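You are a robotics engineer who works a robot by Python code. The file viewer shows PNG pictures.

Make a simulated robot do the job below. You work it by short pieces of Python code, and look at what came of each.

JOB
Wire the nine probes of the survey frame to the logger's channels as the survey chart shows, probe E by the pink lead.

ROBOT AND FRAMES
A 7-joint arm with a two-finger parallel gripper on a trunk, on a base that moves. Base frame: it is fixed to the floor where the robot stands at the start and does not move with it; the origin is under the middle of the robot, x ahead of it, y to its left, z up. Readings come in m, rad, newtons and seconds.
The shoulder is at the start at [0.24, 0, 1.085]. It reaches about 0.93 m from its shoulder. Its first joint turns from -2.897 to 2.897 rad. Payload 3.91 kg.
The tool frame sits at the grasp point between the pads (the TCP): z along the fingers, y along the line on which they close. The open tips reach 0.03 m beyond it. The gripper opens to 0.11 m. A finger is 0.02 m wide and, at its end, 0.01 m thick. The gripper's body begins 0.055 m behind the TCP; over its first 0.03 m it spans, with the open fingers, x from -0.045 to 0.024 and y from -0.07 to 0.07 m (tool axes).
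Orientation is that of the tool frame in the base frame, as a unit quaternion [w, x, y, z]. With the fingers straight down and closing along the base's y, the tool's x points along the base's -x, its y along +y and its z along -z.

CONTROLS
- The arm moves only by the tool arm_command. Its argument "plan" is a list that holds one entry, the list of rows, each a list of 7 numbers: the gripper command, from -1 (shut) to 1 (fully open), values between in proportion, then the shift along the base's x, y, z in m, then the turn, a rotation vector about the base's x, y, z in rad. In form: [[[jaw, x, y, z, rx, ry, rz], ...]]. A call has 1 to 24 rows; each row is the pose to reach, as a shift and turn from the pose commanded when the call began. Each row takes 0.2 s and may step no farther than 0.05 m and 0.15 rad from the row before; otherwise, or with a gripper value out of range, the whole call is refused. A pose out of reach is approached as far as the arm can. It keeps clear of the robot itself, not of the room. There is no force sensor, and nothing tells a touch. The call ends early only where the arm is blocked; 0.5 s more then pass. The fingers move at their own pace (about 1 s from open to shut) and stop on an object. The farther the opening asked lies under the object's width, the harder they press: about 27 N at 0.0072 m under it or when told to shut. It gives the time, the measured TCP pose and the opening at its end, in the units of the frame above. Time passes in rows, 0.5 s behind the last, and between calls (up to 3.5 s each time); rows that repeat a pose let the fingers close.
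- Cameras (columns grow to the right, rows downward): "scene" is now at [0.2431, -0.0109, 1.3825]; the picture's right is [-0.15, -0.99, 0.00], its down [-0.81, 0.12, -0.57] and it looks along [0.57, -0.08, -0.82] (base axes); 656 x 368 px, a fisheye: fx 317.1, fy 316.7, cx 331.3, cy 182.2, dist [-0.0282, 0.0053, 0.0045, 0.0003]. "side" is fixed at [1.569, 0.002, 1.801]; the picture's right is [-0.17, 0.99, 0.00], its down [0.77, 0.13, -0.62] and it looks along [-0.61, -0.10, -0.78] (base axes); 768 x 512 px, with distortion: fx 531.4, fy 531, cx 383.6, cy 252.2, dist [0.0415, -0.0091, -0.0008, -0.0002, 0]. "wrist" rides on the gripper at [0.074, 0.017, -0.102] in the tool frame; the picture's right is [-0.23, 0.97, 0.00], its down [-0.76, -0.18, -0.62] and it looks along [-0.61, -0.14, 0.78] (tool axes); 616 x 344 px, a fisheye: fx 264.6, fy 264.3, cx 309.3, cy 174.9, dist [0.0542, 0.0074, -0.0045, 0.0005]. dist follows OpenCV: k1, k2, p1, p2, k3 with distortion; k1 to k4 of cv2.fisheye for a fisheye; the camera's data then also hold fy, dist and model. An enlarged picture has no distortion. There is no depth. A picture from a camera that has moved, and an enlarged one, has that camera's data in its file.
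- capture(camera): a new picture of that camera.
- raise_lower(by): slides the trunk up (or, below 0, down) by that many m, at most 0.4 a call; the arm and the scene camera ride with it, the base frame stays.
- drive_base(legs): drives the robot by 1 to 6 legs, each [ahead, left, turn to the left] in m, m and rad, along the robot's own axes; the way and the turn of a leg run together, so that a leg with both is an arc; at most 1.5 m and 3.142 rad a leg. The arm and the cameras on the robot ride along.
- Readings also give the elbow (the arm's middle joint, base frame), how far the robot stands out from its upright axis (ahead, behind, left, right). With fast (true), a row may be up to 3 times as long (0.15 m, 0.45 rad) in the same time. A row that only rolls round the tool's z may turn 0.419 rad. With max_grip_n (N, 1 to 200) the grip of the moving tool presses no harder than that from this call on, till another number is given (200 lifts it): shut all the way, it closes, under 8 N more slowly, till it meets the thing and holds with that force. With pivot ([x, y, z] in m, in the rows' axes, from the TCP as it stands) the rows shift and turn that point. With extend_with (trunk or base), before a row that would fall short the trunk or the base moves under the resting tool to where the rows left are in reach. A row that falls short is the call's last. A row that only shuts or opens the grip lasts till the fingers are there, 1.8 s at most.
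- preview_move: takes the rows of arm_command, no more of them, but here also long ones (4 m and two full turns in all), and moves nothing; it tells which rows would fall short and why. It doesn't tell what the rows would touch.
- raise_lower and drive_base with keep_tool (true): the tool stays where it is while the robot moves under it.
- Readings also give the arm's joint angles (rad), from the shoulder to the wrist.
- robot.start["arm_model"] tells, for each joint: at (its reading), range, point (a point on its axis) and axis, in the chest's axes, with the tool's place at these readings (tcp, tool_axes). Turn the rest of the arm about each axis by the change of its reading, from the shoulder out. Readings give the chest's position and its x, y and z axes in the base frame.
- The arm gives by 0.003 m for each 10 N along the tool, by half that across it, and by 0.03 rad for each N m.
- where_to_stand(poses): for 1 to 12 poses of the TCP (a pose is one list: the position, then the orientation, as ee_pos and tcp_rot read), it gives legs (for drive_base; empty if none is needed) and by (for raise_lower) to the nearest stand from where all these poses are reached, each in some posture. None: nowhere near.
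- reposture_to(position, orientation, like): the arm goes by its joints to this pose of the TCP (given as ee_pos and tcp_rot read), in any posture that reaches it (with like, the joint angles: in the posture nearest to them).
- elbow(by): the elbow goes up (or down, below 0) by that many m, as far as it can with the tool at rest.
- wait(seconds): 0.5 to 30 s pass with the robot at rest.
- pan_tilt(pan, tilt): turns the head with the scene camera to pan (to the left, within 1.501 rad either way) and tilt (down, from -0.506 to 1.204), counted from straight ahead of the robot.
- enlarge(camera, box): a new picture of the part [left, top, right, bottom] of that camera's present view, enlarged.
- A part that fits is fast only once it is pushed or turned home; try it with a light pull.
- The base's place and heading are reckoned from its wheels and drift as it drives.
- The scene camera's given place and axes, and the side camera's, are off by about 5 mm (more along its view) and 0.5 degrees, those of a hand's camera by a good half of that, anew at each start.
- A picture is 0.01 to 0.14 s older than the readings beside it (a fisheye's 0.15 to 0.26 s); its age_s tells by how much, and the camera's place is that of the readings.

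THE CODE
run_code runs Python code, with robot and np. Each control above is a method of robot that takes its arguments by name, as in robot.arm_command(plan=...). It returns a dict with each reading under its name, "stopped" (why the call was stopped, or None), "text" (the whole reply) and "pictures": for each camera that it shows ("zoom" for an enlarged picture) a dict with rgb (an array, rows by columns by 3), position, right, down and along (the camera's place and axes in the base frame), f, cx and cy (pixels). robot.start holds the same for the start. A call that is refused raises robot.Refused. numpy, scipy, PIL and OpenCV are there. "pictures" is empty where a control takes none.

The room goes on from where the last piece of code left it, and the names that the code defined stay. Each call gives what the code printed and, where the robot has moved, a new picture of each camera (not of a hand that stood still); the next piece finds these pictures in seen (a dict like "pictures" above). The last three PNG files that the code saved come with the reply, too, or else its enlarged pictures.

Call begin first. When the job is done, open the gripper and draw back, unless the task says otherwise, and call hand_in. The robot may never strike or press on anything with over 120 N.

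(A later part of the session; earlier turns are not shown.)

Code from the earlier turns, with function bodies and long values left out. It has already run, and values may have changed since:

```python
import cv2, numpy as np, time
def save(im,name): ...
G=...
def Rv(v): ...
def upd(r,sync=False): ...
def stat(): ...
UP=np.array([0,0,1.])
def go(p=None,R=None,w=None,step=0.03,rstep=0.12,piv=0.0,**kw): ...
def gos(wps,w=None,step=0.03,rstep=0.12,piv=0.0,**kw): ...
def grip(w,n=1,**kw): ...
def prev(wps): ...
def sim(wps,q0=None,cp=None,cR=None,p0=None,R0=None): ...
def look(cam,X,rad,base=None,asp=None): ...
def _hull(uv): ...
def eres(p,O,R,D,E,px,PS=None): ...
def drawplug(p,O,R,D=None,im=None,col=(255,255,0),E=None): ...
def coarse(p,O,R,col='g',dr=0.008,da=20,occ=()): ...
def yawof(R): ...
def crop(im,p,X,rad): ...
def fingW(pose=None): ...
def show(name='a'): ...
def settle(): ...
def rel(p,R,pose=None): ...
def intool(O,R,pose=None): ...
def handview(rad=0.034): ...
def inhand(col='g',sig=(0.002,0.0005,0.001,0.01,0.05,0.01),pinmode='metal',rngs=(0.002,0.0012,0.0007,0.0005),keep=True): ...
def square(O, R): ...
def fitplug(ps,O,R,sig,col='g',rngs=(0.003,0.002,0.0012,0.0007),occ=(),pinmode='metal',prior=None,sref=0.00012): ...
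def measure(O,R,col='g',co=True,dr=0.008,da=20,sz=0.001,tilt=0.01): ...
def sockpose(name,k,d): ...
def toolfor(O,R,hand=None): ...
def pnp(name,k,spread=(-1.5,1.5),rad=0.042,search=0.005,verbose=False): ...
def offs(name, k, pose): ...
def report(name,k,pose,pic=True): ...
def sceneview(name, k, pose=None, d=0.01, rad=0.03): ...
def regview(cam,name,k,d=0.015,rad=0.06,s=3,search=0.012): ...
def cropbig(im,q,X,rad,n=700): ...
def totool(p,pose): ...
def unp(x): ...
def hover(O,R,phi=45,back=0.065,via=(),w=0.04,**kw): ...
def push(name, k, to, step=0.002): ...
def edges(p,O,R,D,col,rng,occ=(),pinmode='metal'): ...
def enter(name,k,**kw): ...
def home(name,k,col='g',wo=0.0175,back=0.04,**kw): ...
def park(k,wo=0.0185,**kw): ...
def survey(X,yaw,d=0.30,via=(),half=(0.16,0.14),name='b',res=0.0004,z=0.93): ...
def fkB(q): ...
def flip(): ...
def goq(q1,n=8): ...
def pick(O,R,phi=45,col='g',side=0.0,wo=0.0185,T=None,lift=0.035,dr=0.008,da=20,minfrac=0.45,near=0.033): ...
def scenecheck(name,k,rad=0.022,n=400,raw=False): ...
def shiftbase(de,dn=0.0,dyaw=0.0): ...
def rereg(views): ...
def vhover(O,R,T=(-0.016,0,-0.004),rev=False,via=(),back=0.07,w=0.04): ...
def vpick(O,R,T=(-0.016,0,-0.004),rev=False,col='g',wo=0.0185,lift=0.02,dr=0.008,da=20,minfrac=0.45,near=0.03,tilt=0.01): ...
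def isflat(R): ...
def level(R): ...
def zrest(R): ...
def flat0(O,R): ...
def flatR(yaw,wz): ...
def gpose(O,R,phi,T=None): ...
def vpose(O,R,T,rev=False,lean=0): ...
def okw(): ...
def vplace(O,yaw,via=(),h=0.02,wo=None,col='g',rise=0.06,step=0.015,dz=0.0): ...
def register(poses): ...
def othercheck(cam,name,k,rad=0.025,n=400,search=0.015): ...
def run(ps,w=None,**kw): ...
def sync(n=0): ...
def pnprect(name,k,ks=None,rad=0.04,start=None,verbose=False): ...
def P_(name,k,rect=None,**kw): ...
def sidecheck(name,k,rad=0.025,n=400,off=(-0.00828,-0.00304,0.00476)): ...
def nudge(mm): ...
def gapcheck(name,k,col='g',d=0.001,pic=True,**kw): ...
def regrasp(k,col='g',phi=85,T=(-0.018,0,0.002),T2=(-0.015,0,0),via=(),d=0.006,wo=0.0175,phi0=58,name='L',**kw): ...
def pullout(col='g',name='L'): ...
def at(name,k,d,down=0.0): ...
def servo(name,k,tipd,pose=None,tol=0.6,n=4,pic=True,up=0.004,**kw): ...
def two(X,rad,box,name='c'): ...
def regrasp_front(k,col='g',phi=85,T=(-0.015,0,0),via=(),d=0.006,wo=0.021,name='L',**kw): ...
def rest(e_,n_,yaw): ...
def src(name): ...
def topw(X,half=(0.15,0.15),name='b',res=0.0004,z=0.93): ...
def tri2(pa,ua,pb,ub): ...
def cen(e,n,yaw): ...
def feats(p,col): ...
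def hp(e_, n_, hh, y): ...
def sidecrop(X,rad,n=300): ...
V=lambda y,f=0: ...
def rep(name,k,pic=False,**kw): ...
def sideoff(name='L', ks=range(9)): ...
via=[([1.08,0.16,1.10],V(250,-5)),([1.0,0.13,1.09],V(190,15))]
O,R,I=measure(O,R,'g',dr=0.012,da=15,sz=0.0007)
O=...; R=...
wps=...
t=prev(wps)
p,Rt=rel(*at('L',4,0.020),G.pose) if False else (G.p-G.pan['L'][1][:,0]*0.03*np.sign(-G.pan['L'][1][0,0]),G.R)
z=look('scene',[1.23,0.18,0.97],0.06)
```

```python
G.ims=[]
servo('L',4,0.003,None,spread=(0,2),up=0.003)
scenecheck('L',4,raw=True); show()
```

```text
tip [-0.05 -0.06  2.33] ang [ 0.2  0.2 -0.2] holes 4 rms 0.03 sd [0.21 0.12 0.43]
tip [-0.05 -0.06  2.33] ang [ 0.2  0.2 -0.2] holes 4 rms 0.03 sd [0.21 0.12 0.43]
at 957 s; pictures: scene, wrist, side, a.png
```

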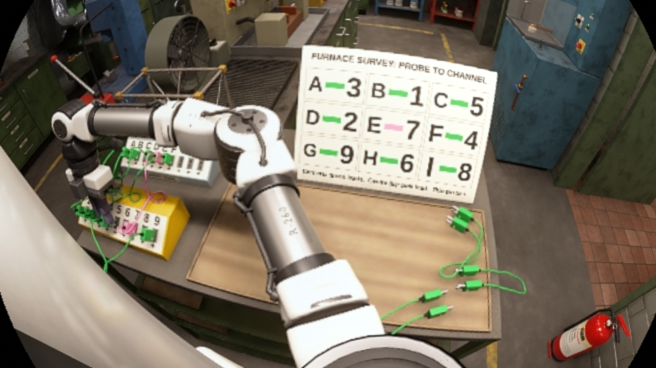

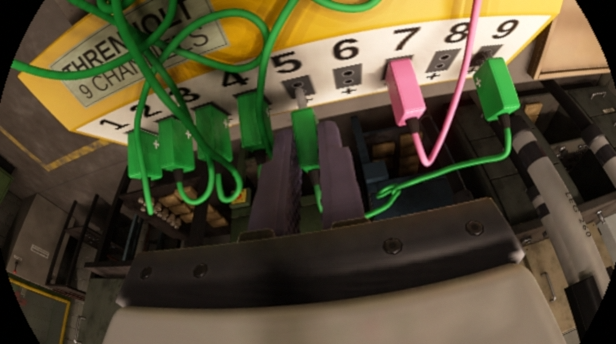

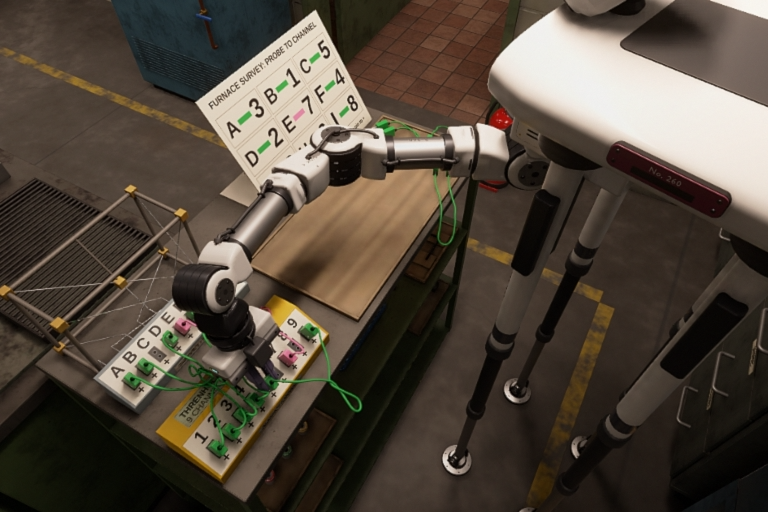

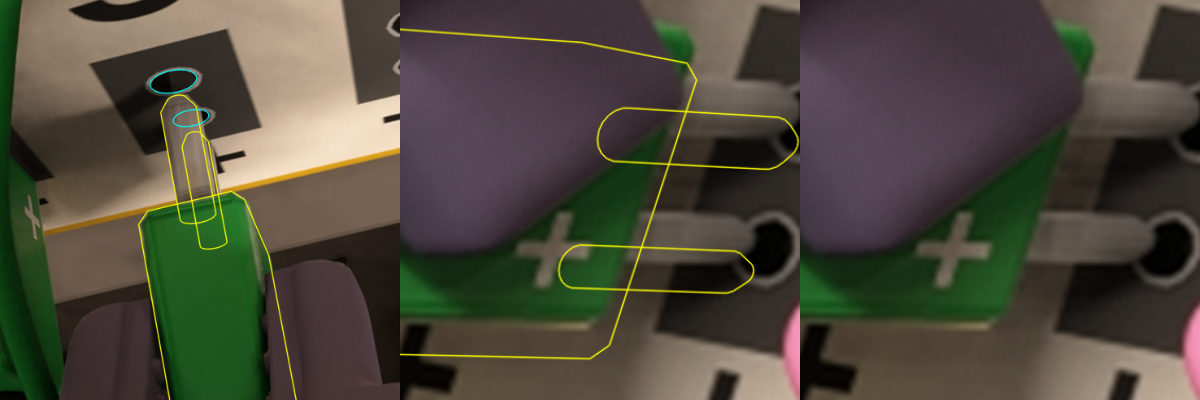

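```python
G.ims=[]
try: home('L',4,wo=0.0168,spread=(1,3))
finally:
    z=look('scene',[1.23,0.18,0.97],0.06); save(z['rgb'],'b'); show()
```

```text
cmd 5.5 tip [-0.24 -0.96 -4.64] ang [ 0.2  0.2 -0.1] holes 4 rms 0.02 sd [0.22 0.11 0.42]
cmd 19.5 tip [ -0.28  -0.73 -15.72] ang [-0.   0.2  0. ] holes 4 rms 0.02 sd [0.24 0.11 0.41]
cmd 21.5 pnp: only 0 holes
pnp: only 0 holes
Traceback (most recent call last):
  File "code157", line 2, in <module>
    try: home('L',4,wo=0.0168,spread=(1,3))
         ~~~~^^^^^^^^^^^^^^^^^^^^^^^^^^^^^^
RuntimeError: no holes
at 961 s; pictures: scene, wrist, side, b.png
```

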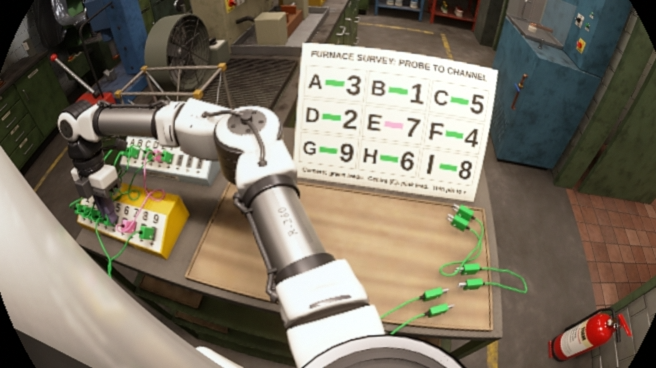

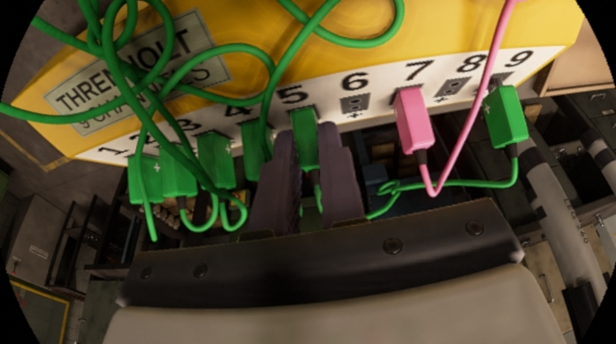

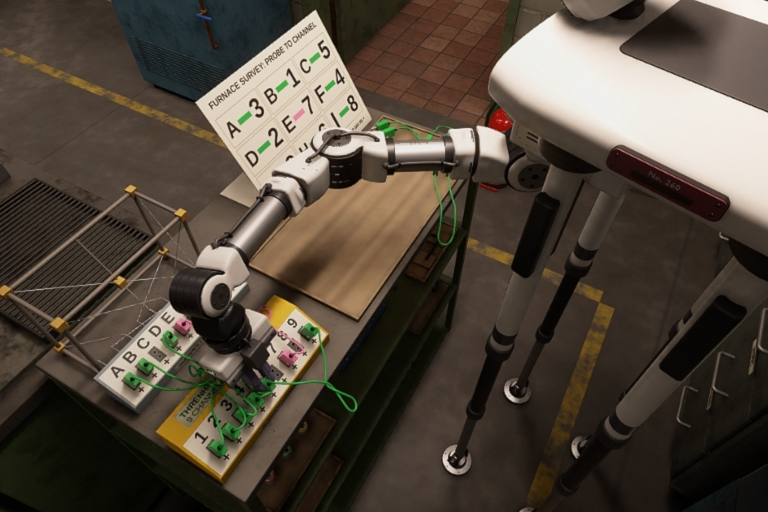

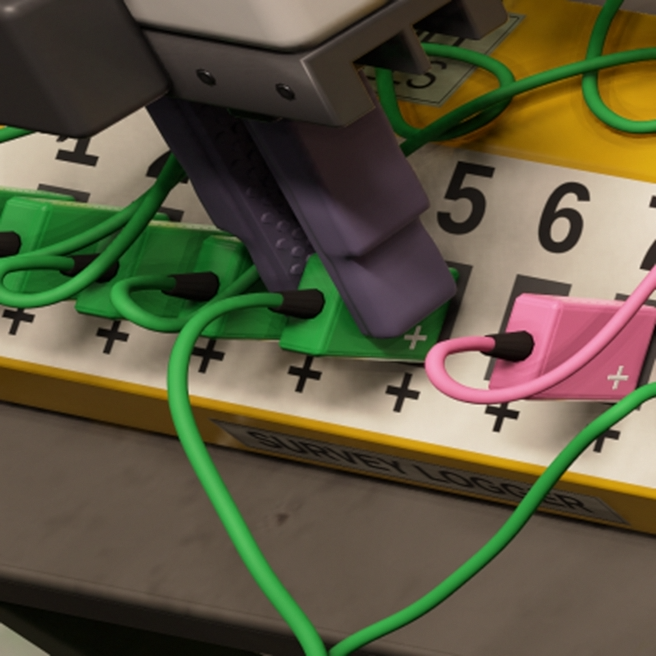

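```python
G.ims=[]
N=G.pan['L'][1][:,2]; kw=dict(spread=(1,3)); stat(); m0=G.mp.copy()
go(G.ins-N*0.0135,step=0.003); settle(); print('pull',(G.mp-m0)@N*1e3); rep('L',4,True,**kw)
go(G.ins-N*0.019,step=0.003); settle(); print('push',(G.mp-m0)@N*1e3)
go(G.ins-N*0.0155); grip(0.0168,2); go(G.p-G.R[:,2]*0.04,step=0.01); settle()
gapcheck('L',4,'g',**kw)
def home(name,k,col='g',wo=0.0175,back=0.04,**kw):
    N=G.pan[name][1][:,2]; enter(name,k,**kw); ms=[]
    for d in (0.0195,0.0215,0.0235):
        go(G.ins-N*d,step=0.002); settle(); ms.append(G.mp@N*1e3); print('cmd',d*1e3,'arm %.2f'%(ms[-1]-ms[0]),end=' '); o=rep(name,k,**kw)
        if len(ms)>1 and (abs(ms[-1]-ms[-2])<0.5 or (o is not None and o[2]<-14.8)): break
    stat()
    go(G.ins-N*0.013,step=0.003); settle(); print('pull: arm %.2f'%(G.mp@N*1e3-ms[-1]),end=' '); rep(name,k,True,**kw)
    if G.mp@N*1e3-ms[-1]>0.6:
        go(G.ins-N*d,step=0.002); settle(); print('again: arm %.2f'%(G.mp@N*1e3-ms[-1]))
    go(G.ins-N*0.0155); grip(wo,2)
    go(G.p-G.R[:,2]*back,step=0.01); settle()
    gapcheck(name,k,col,**kw)
z=look('scene',[1.17,0.18,0.97],0.09); save(z['rgb'],'b'); show()
```

```text
t 961.4 p [1.2294 0.1675 0.9948] err_mm [1.  1.9 6. ] rot_deg [ 0.09 -0.42  0.15] w 0.0118 q [-0.76  1.62 -1.49  1.2   1.86 -1.62 -1.41] elb [0.87 0.1  1.16] chestz 1.139
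pull 0.20473584617253865
tip [ -0.22  -0.76 -15.69] ang [ 0.2  0.2 -0.1] holes 4 rms 0.01 sd [0.24 0.11 0.41]
push 0.1044697381626135
L 4 gap -0.27 mm sd 0.12 good 45 / 67
at 967 s; pictures: scene, wrist, side, b.png, a.png
```

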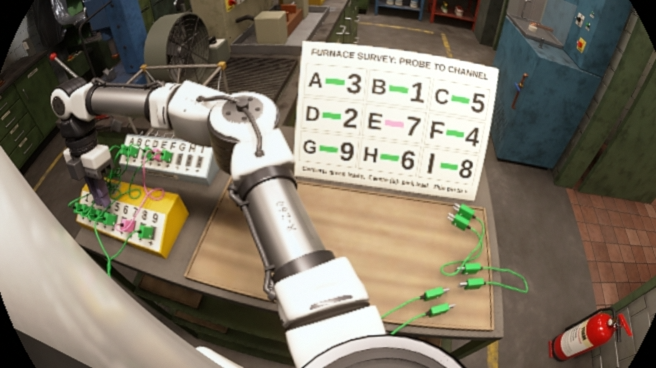

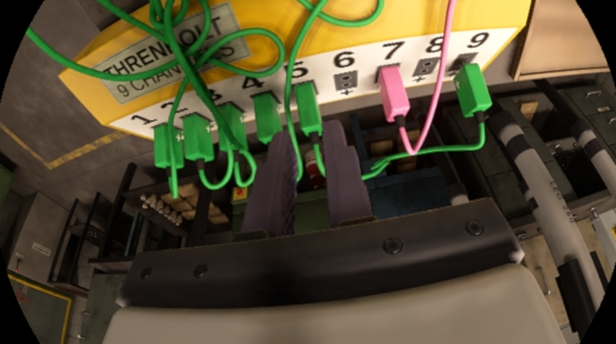

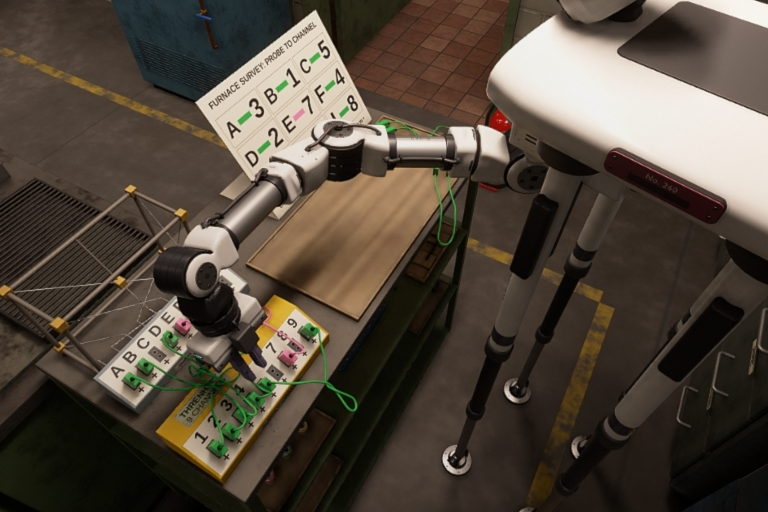

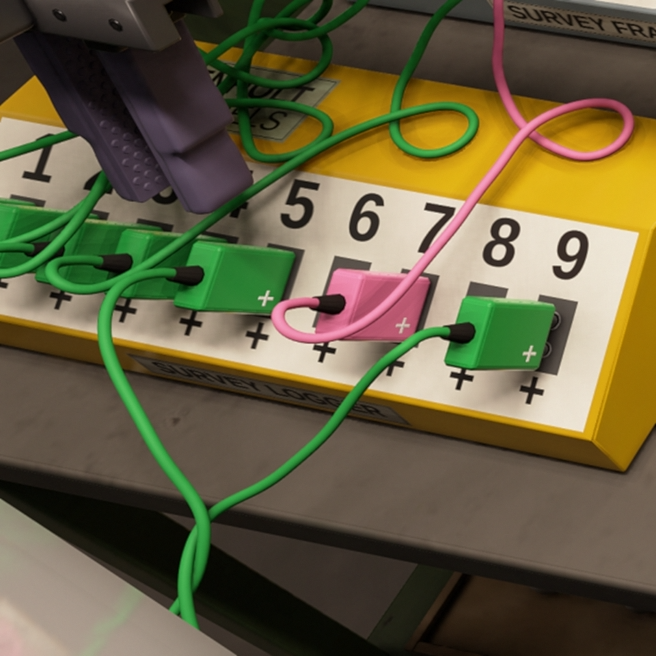

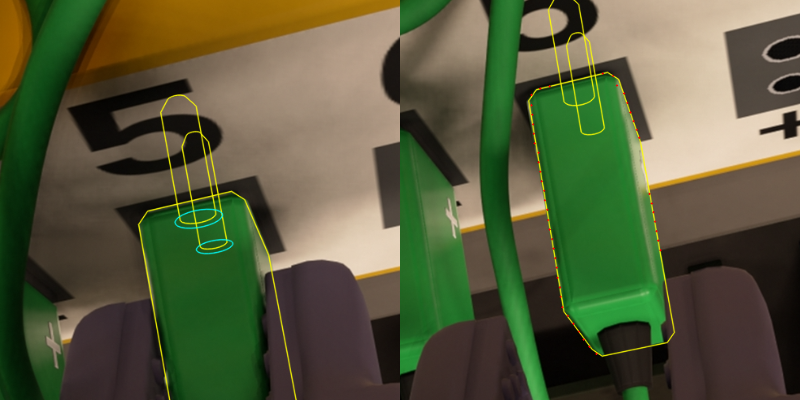

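```python
G.ims=[]
try:
    regrasp(8,via=[(G.p+[0,0.005,0.05],G.R)],spread=(-1,-3),wo=0.018)
    pullout()
finally: show()
```

```text
L 8 gap 6.55 mm sd 0.16 good 40 / 70
near [-0.84  1.29 -0.39]
near [-1.86 -0.89  0.29]
near [-1.24 -0.35 -0.  ]
around [-0.97 -0.25 -1.54]
turned [0.74 0.59 0.7 ]
t 979.3 p [1.1089 0.1937 0.9986] err_mm [ 0.3 -1.4  1.4] rot_deg [-0.09 -0.52 -0.04] w 0.0118 q [-0.59  1.89 -1.66  1.96  1.5  -1.65 -0.86] elb [0.81 0.09 1.25] chestz 1.138
hand [ 0.5742  0.     44.0491] -0.5326273328155451
t 981.7 p [1.11   0.2062 1.0221] err_mm [ 1.1 -2.9  0.7] rot_deg [-0.19 -0.48 -0.15] w 0.0117 q [-0.6   1.91 -1.62  1.96  1.54 -1.69 -0.85] elb [0.81 0.09 1.26] chestz 1.138
in hand [ 0.4526  0.0109 43.9106] phi 85.0 d [-0.15 -0.01 -0.11  0.   -0.02 -0.01] sd [0.36 0.09 0.2  0.27 0.42 0.21] good 12 / 26 w 0.0117
at 982 s; pictures: scene, wrist, side, a.png
```

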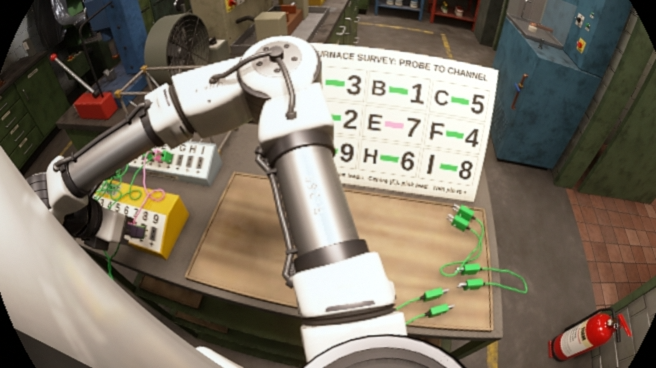

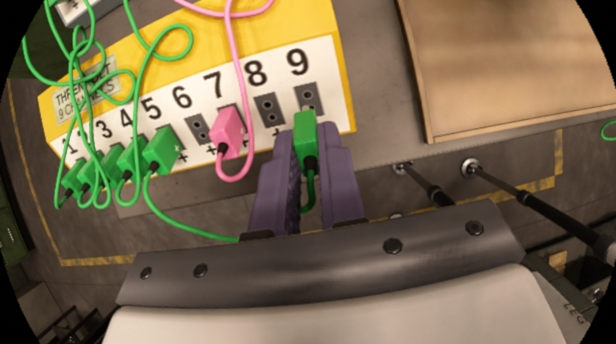

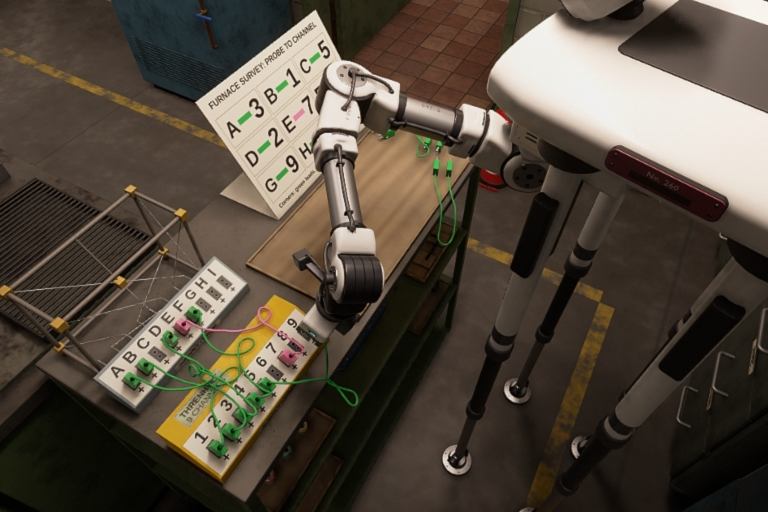

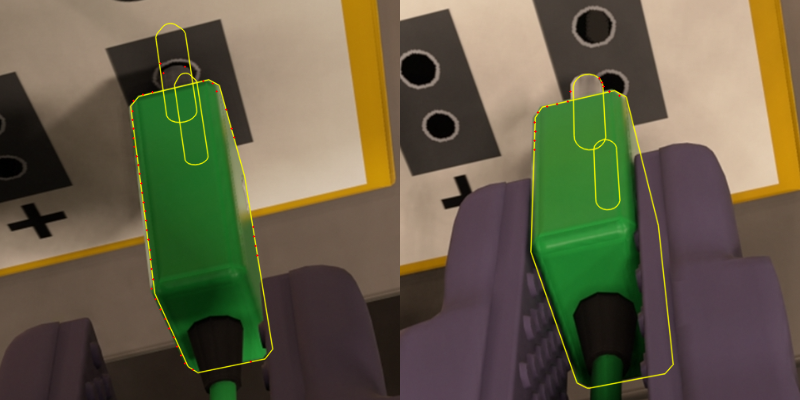

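```python
G.ims=[]
pF,RF=at('F',2,0.030)
wps=[(np.array([1.13,0.22,1.10]),G.R),(np.array([1.21,0.20,1.17]),G.R),(np.array([1.245,0.13,1.16]),G.R),(np.array([1.262,0.05,1.11]),RF),at('F',2,0.075)]
sim(wps); t=prev(wps+[at('F',2,0.0)]); print(t)
if t.startswith('every'):
    gos(wps[:3],step=0.02); sidecrop([1.23,0.18,1.03],0.14,400)
    gos(wps[3:],step=0.015); settle(); stat()
    report('F',2,P_('F',2,spread=(0,5)))
z=look('side',[1.24,0.09,0.98],0.18); save(z['rgb'],'c'); show()
```

```text
[1.13 0.22 1.1 ] q [-0.66  2.   -1.51  1.83  1.65 -1.79 -0.93] err 0.0 elb [0.83 0.11 1.29] wr [1.13 0.31 1.29]
[1.21 0.2  1.17] q [-0.86  2.04 -1.54  1.4   1.63 -1.86 -1.18] err 0.0 elb [0.88 0.16 1.3 ] wr [1.21 0.29 1.36]
[1.245 0.13  1.16 ] q [-0.91  1.99 -1.61  1.15  1.55 -1.8  -1.39] err 0.0 elb [0.89 0.16 1.28] wr [1.25 0.22 1.35]
[1.262 0.05  1.11 ] q [-0.92  1.9  -1.69  0.98  1.47 -1.68 -1.56] err 0.0 elb [0.9  0.15 1.25] wr [1.26 0.14 1.3 ]
[1.272 0.023 1.058] q [-0.93  1.82 -1.73  0.9   1.43 -1.59 -1.6 ] err 0.0 elb [0.91 0.15 1.22] wr [1.27 0.11 1.24]
every row is in reach
t 988.5 p [1.2743 0.0221 1.0602] err_mm [ 2.3 -0.9  2.2] rot_deg [-0.31 -0.24 -0.04] w 0.0117 q [-0.94  1.81 -1.71  0.89  1.4  -1.6  -1.6 ] elb [0.92 0.15 1.22] chestz 1.139
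tip [-1.84  3.04 60.31] ang [ 0.2  0.2 -0.2] holes 8 rms 0.02 sd [0.3  0.22 0.36]
at 989 s; pictures: scene, wrist, side, c.png, a.png
```

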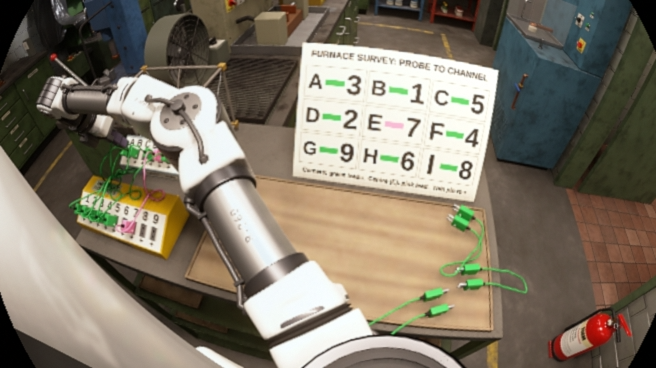

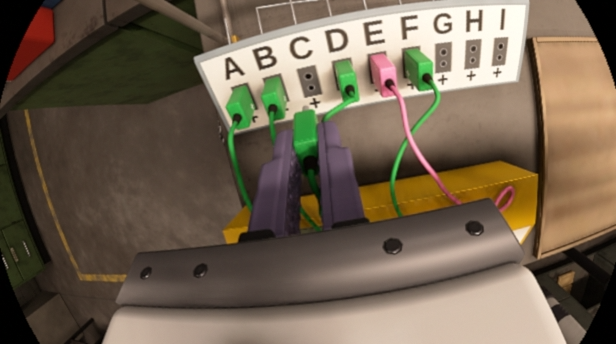

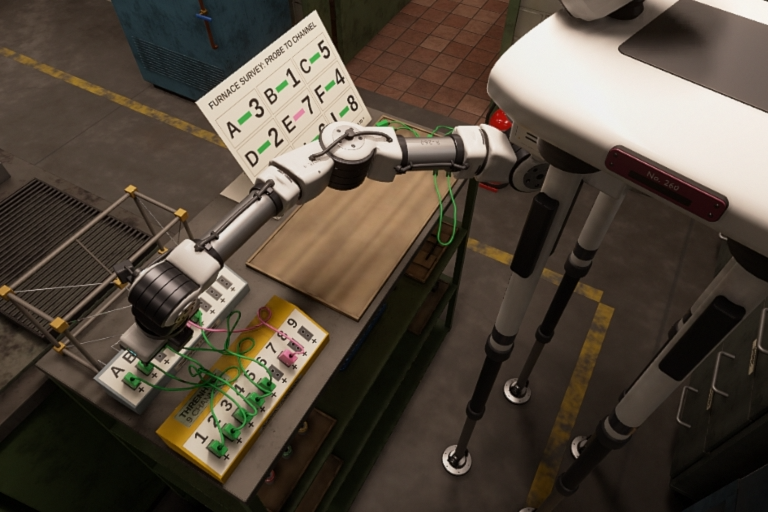

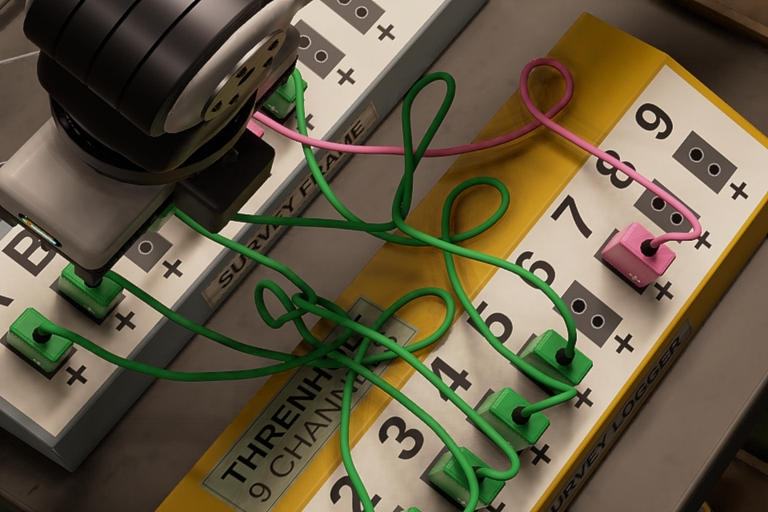

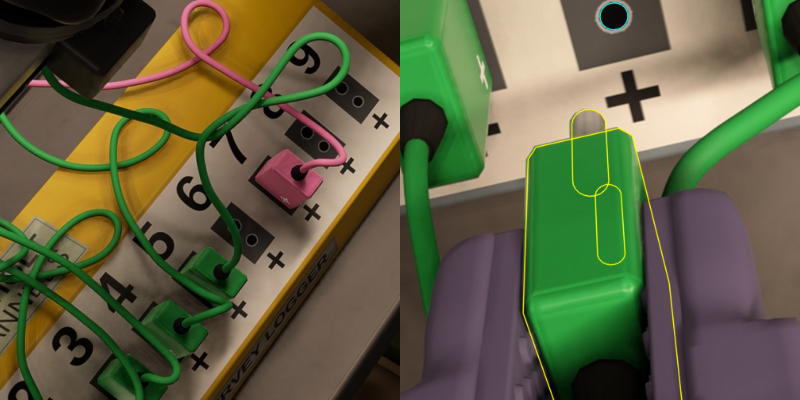

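```python
G.ims=[]
gos([rel(*at('F',2,0.05,-0.010),G.pose),rel(*at('F',2,0.026,-0.008),G.pose)],step=0.008); settle()
report('F',2,P_('F',2,spread=(0,5)))
servo('F',2,0.003,None,spread=(0,5),up=0.003)
z=look('side',[1.27,0.02,0.99],0.07); save(z['rgb'],'c'); show()
```

```text
tip [0.79 7.33 8.81] ang [ 0.1  0.  -0.1] holes 6 rms 0.03 sd [0.5  0.32 0.78]
tip [0.04 1.32 3.86] ang [ 0.   0.1 -0.1] holes 6 rms 0.03 sd [0.49 0.34 0.77]
tip [ 0.04 -0.31  3.64] ang [ 0.1  0.1 -0.1] holes 6 rms 0.03 sd [0.48 0.34 0.77]
tip [ 0.04 -0.31  3.64] ang [ 0.1  0.1 -0.1] holes 6 rms 0.03 sd [0.48 0.34 0.77]
at 994 s; pictures: scene, wrist, side, c.png, a.png
```

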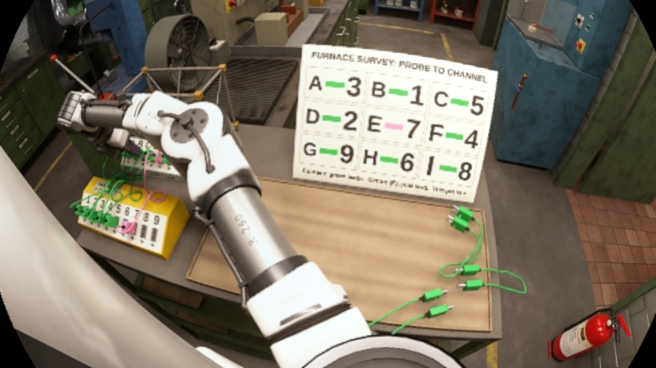

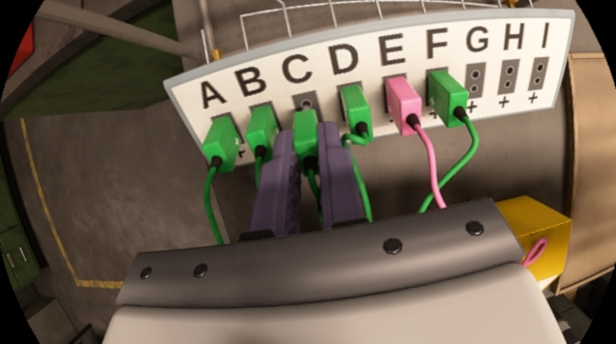

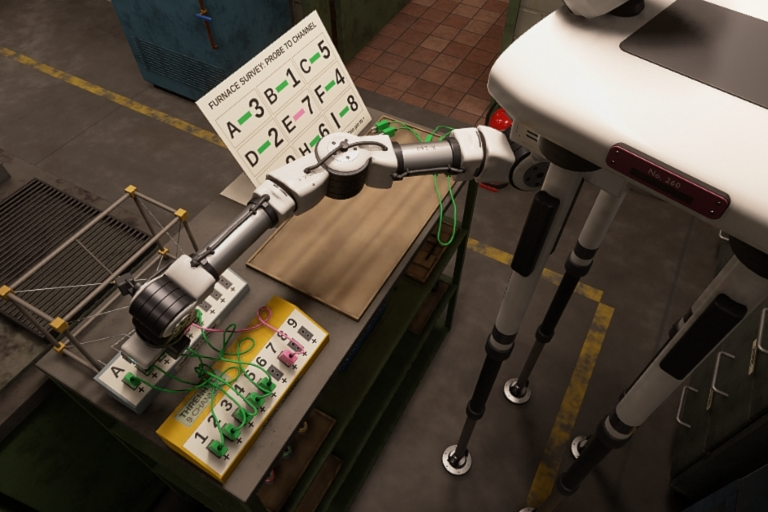

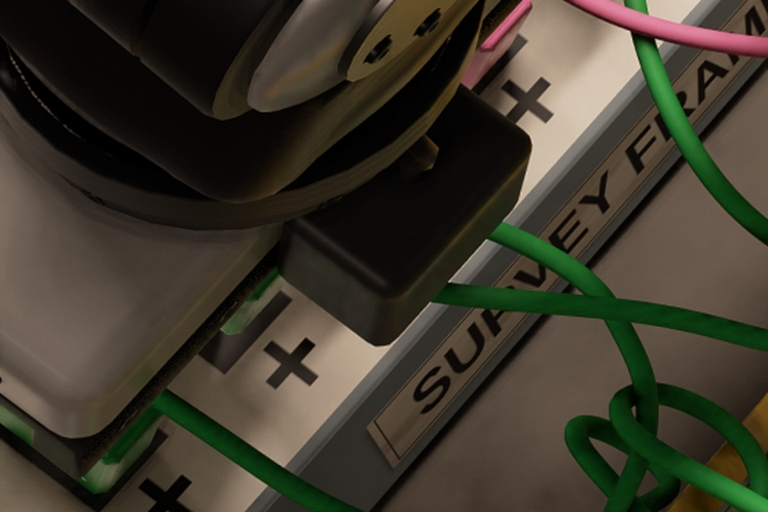

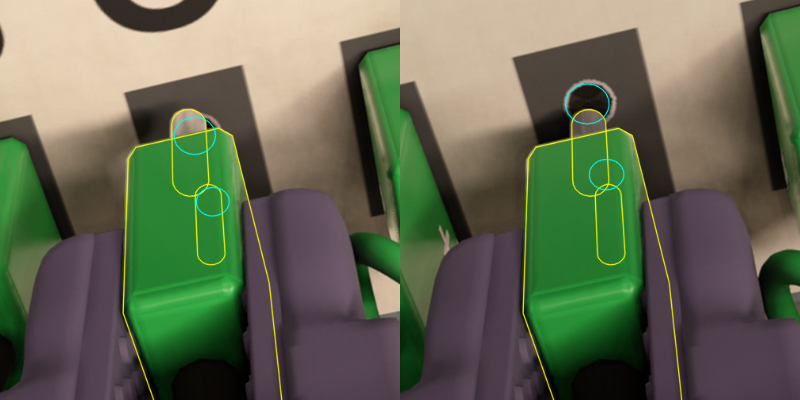

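```python
G.ims=[]
rep('F',2,rect=[2]); P_('F',2,spread=(0,5))
Rp=G.pan['F'][1]; go(G.p+Rp[:,0]*0.0003+Rp[:,1]*0.0003-Rp[:,2]*0.001); settle(); rep('F',2,rect=[2]); rep('F',2,spread=(0,5))
try: home('F',2,wo=0.0168,spread=(0,5))
finally: show()
```

```text
tip [-0.41 -0.57  3.65] ang [ 0.   0.  -0.1] holes 23 rms 0.02 sd [0.24 0.11 0.6 ]
tip [ 0.33 -0.16  2.45] ang [ 0.1  0.  -0.1] holes 22 rms 0.02 sd [0.24 0.11 0.61]
tip [0.8  0.02 2.35] ang [ 0.1  0.1 -0.1] holes 6 rms 0.03 sd [0.48 0.34 0.77]
cmd 5.5 tip [ 0.56 -0.4  -3.97] ang [-0.1 -0.1 -0. ] holes 6 rms 0.03 sd [0.49 0.36 0.76]
cmd 19.5 arm 0.00 tip [  0.42  -0.31 -12.04] ang [-0.1 -0.1  0. ] holes 6 rms 0.02 sd [0.5  0.37 0.75]
cmd 21.5 arm -3.91 tip [  0.5   -0.46 -15.55] ang [-0.2 -0.2  0. ] holes 6 rms 0.02 sd [0.5  0.38 0.75]
t 999.4 p [ 1.2722 -0.015   0.9945] err_mm [1.5 1.6 7. ] rot_deg [-0.06 -0.07 -0.18] w 0.0117 q [-0.94  1.7  -1.74  0.81  1.34 -1.5  -1.65] elb [0.92 0.14 1.18] chestz 1.142
pull: arm -0.02 tip [  0.21  -0.09 -15.01] ang [-0.1 -0.1 -0. ] holes 6 rms 0.01 sd [0.5  0.38 0.75]
F 2 gap -0.85 mm sd 0.30 good 40 / 65
at 1004 s; pictures: scene, wrist, side, a.png
```

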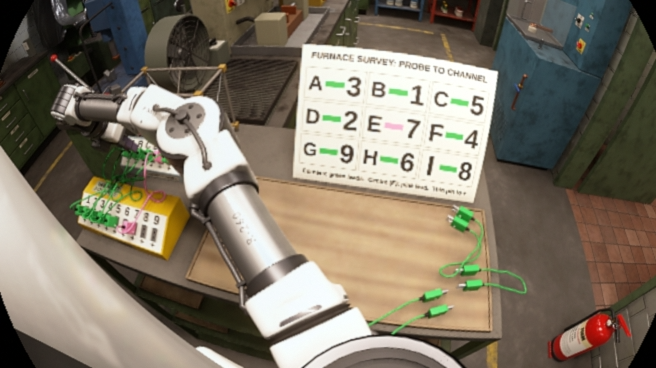

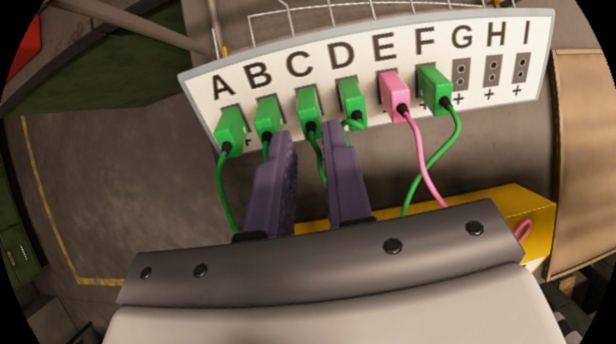

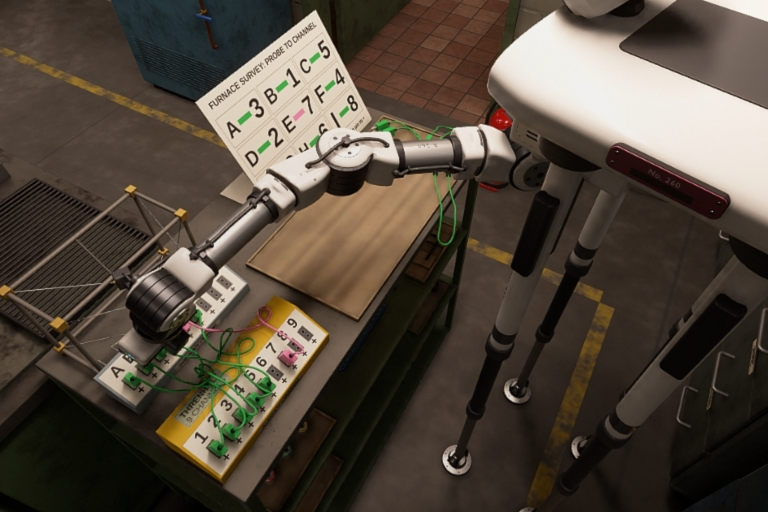

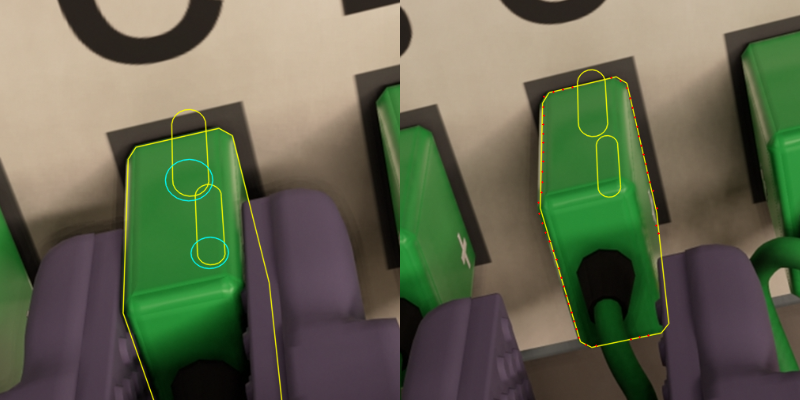

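```python
G.ims=[]
gos([(G.p+[0,0.015,0.035],G.R),(G.p+[-0.01,0.04,0.085],G.R),([1.15,0.12,1.15],V(265,10)),([0.95,0.10,1.16],V(235,0))]); settle()
r=robot.pan_tilt(pan=0.1,tilt=0.9); upd(r)
shiftbase(0.16,0.0,0)
O,R=cen(0.565,0.172,200)
via=[([0.90,0.06,1.14],V(220,0)),([0.68,0.10,1.10],V(205,0))]
Tv=(-0.016,0,-0.0025)
p,Rt=vpose(O,R,Tv); wps=via+[(p+UP*0.09,Rt),(p,Rt)]; sim(wps); t=prev(wps); print(t)
if t.startswith('every'):
    vhover(O,R,T=Tv,via=via)
    O,R,I=measure(O,R,'g',dr=0.008,da=12,sz=0.0007)
z=look('side',[1.23,0.09,0.98],0.18); save(z['rgb'],'c'); show()
```

```text
drove None [0.1615 0.0014 0.0011] base [0.8917 0.6334 0.    ] -105.1339824565718
t 1011.5 p [1.1118 0.0993 1.1623] err_mm [-0.5 -2.6  2.3] rot_deg [-0.61 -0.33 -0.2 ] w 0.0171 q [ 0.04  1.93 -1.19  1.92  2.03 -1.78 -0.8 ] elb [0.76 0.07 1.27] chestz 1.139
[0.9  0.06 1.14] q [ 0.64  1.77 -1.07  2.15  2.03 -1.86 -0.91] err 0.0 elb [0.57 0.16 1.23] wr [0.9  0.06 1.35]
[0.68 0.1  1.1 ] q [ 1.27  1.58 -1.07  2.24  1.91 -1.95 -1.22] err 0.0 elb [0.47 0.36 1.16] wr [0.68 0.1  1.31]
[0.565 0.172 1.044] q [ 1.65  1.43 -1.16  2.27  1.73 -1.97 -1.56] err 0.0 elb [0.48 0.49 1.1 ] wr [0.57 0.17 1.25]
[0.565 0.172 0.954] q [ 1.71  1.24 -1.36  2.32  1.47 -1.95 -1.62] err 0.0 elb [0.5  0.5  1.03] wr [0.57 0.17 1.16]
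every row is in reach
plug [0.5459 0.1672 0.9251] yaw -158.6 coarse 0.71 good 70 / 79 tilt [-0.2  0.3]
at 1017 s; pictures: scene, wrist, side, c.png, a.png
```

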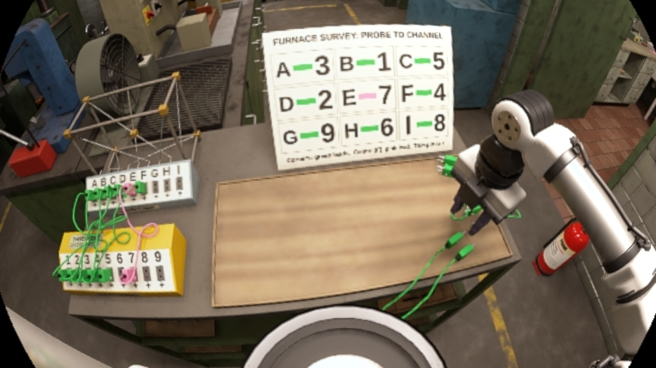

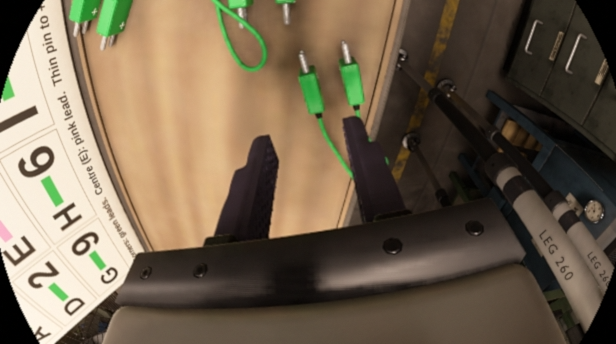

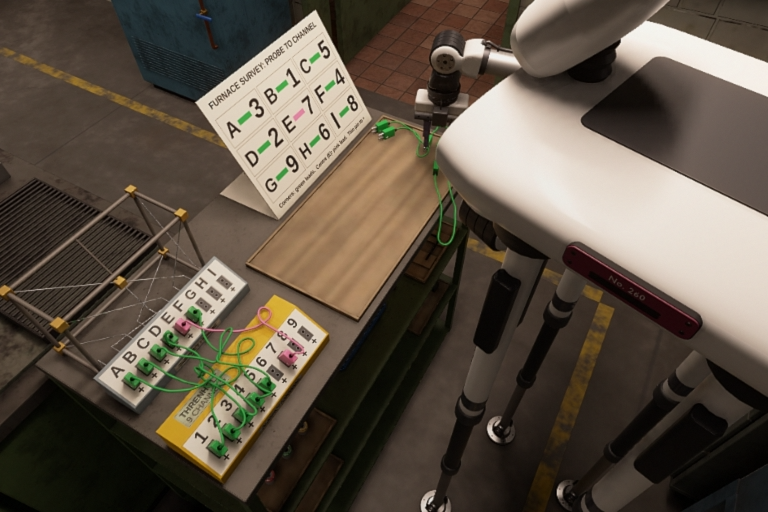

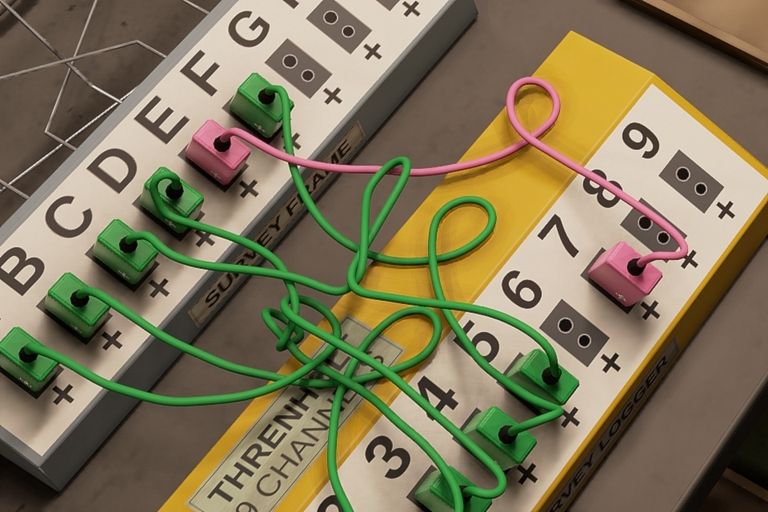

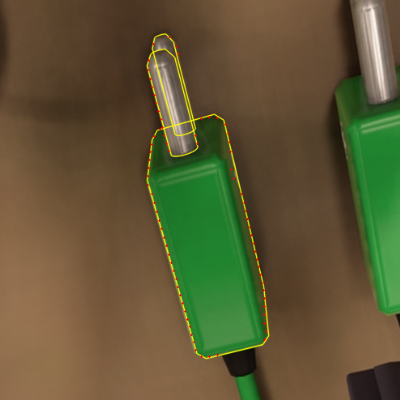

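```python
G.ims=[]
r=robot.raise_lower(by=0.025,keep_tool=True); upd(r); print(r['stopped']); sync(); settle(); stat()
O,R=vpick(O,R,T=Tv,lift=0.012); G.ims=G.ims[-1:]
wps=[hp(0.585,0.15,0.012,208),hp(0.635,0.08,0.012,235),hp(0.69,0.035,0.012,262)]
sim(wps); t=prev(wps); print(t)
gos(wps,step=0.012); settle()
z=look('side',[0.66,0.14,0.93],0.16); save(z['rgb'],'c'); show()
```

```text
None
t 1018.4 p [0.5661 0.1712 1.0271] err_mm [ 0.1 -0.2  1.3] rot_deg [-0.17 -0.03  0.  ] w 0.0399 q [ 1.75  1.66 -1.4   2.31  1.75 -1.63 -1.62] elb [0.49 0.53 1.2 ] chestz 1.163
plug [0.5463 0.1665 0.9254] yaw -158.6 coarse 0.79 good 69 / 79 tilt [-0.1  0.2]
plug [0.5468 0.166  0.9255] yaw -158.2 coarse 0.69 good 60 / 71 tilt [-0.2  0.2]
t 1022.9 p [0.561  0.1711 0.9545] err_mm [-0.4 -1.3  1.5] rot_deg [-0.4  -0.11 -0.17] w 0.019 q [ 1.76  1.55 -1.59  2.31  1.54 -1.57 -1.66] elb [0.49 0.53 1.16] chestz 1.169
plug [0.5465 0.1658 0.9255] yaw -158.0 coarse 0.67 good 51 / 55 tilt [-0.3 -0.1]
before grip [15.8573  0.0229 27.4396]
[0.599 0.157 0.966] q [ 1.68  1.56 -1.56  2.37  1.57 -1.58 -1.63] err 0.0 elb [0.48 0.5  1.17] wr [0.6  0.16 1.17]
[0.644 0.093 0.966] q [ 1.43  1.56 -1.56  2.29  1.57 -1.58 -1.93] err 0.0 elb [0.47 0.41 1.17] wr [0.64 0.09 1.17]
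[0.692 0.051 0.966] q [ 1.23  1.56 -1.56  2.24  1.57 -1.58 -2.26] err 0.0 elb [0.47 0.34 1.17] wr [0.69 0.05 1.17]
every row is in reach
at 1030 s; pictures: scene, wrist, side, c.png, a.png
```

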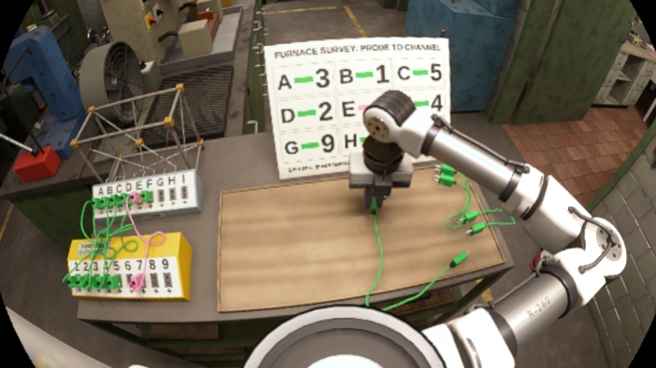

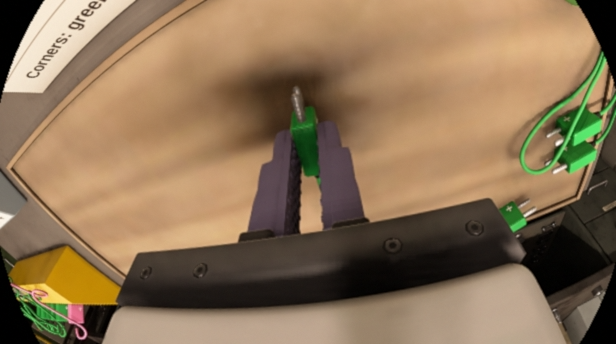

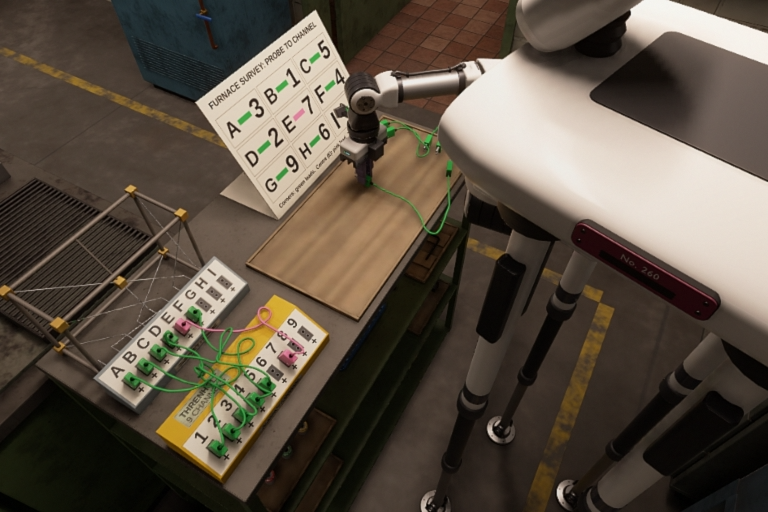

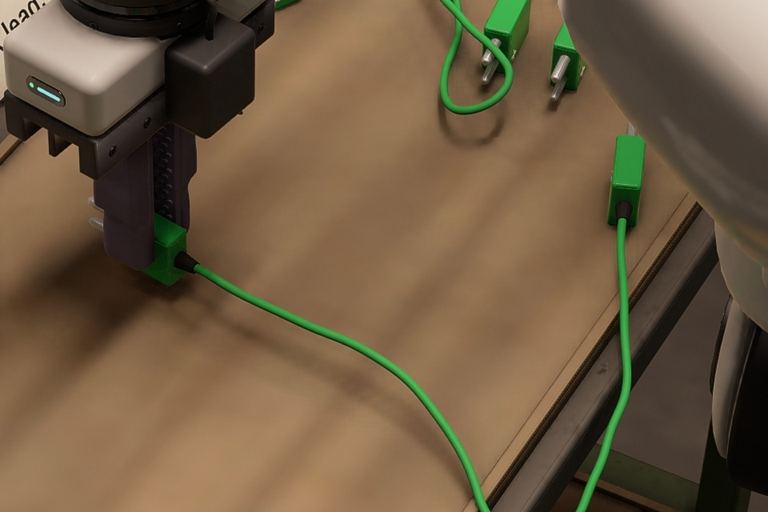

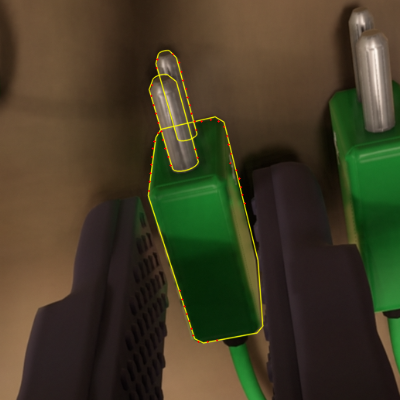

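```python
G.ims=[]
for w_ in (hp(0.76,0.0,0.012,272),hp(0.82,-0.005,0.012,278),hp(0.87,-0.005,0.012,278)):
    gos([w_],step=0.01); settle(); sidecrop([0.69,0.14,0.93],0.2,400)
stat(); show()
```

```text
t 1036.3 p [0.869  0.0091 0.9668] err_mm [ 1.2 -1.6  1.1] rot_deg [ 0.12 -0.22 -0.34] w 0.0118 q [ 0.73  1.56 -1.56  2.18  1.57 -1.58 -2.09] elb [0.55 0.18 1.17] chestz 1.17
at 1036 s; pictures: scene, wrist, side, a.png
```

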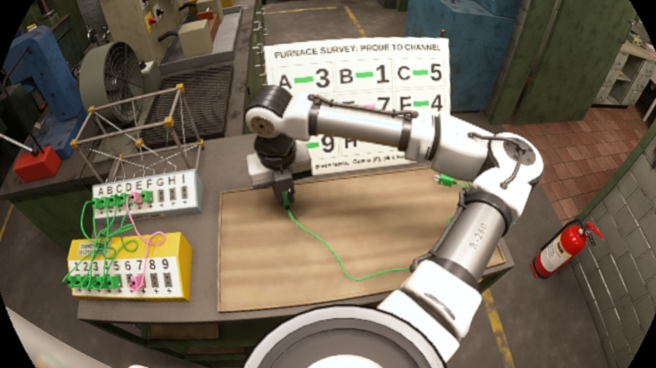

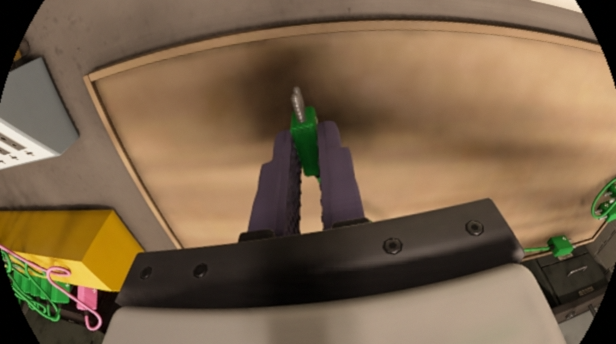

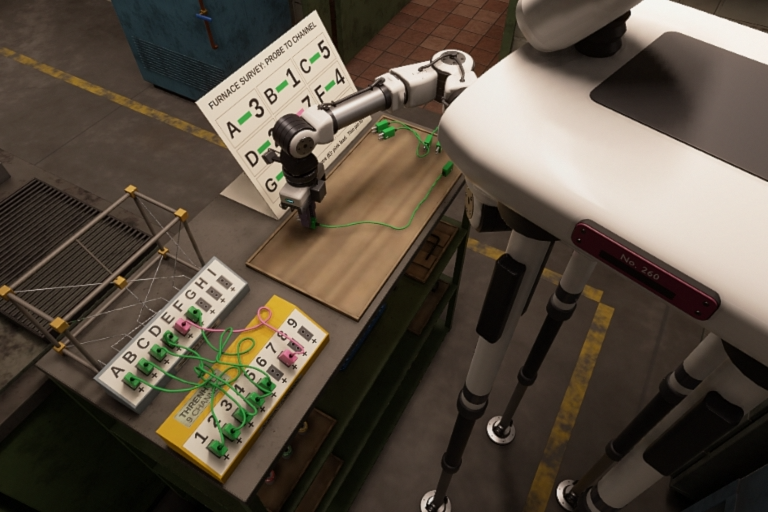

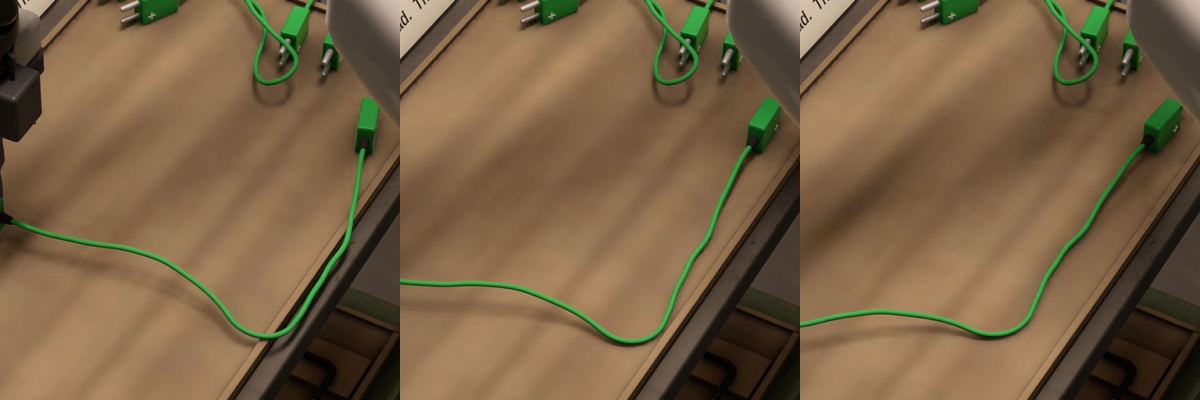

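```python
G.ims=[]
gos([hp(0.93,-0.003,0.012,280),hp(0.98,0.005,0.012,280)],step=0.008); settle(); sidecrop([0.76,0.12,0.93],0.2,400)
P7a=vplace((0.925,0.03),268,h=0.012,step=0.012)
sidecrop([0.78,0.12,0.93],0.2,400); show()
```

```text
plug [0.9258 0.0304 0.9259] yaw -91.8 coarse 0.76 good 71 / 79 tilt [-0.3  0.2]
at 1045 s; pictures: scene, wrist, side, a.png
```

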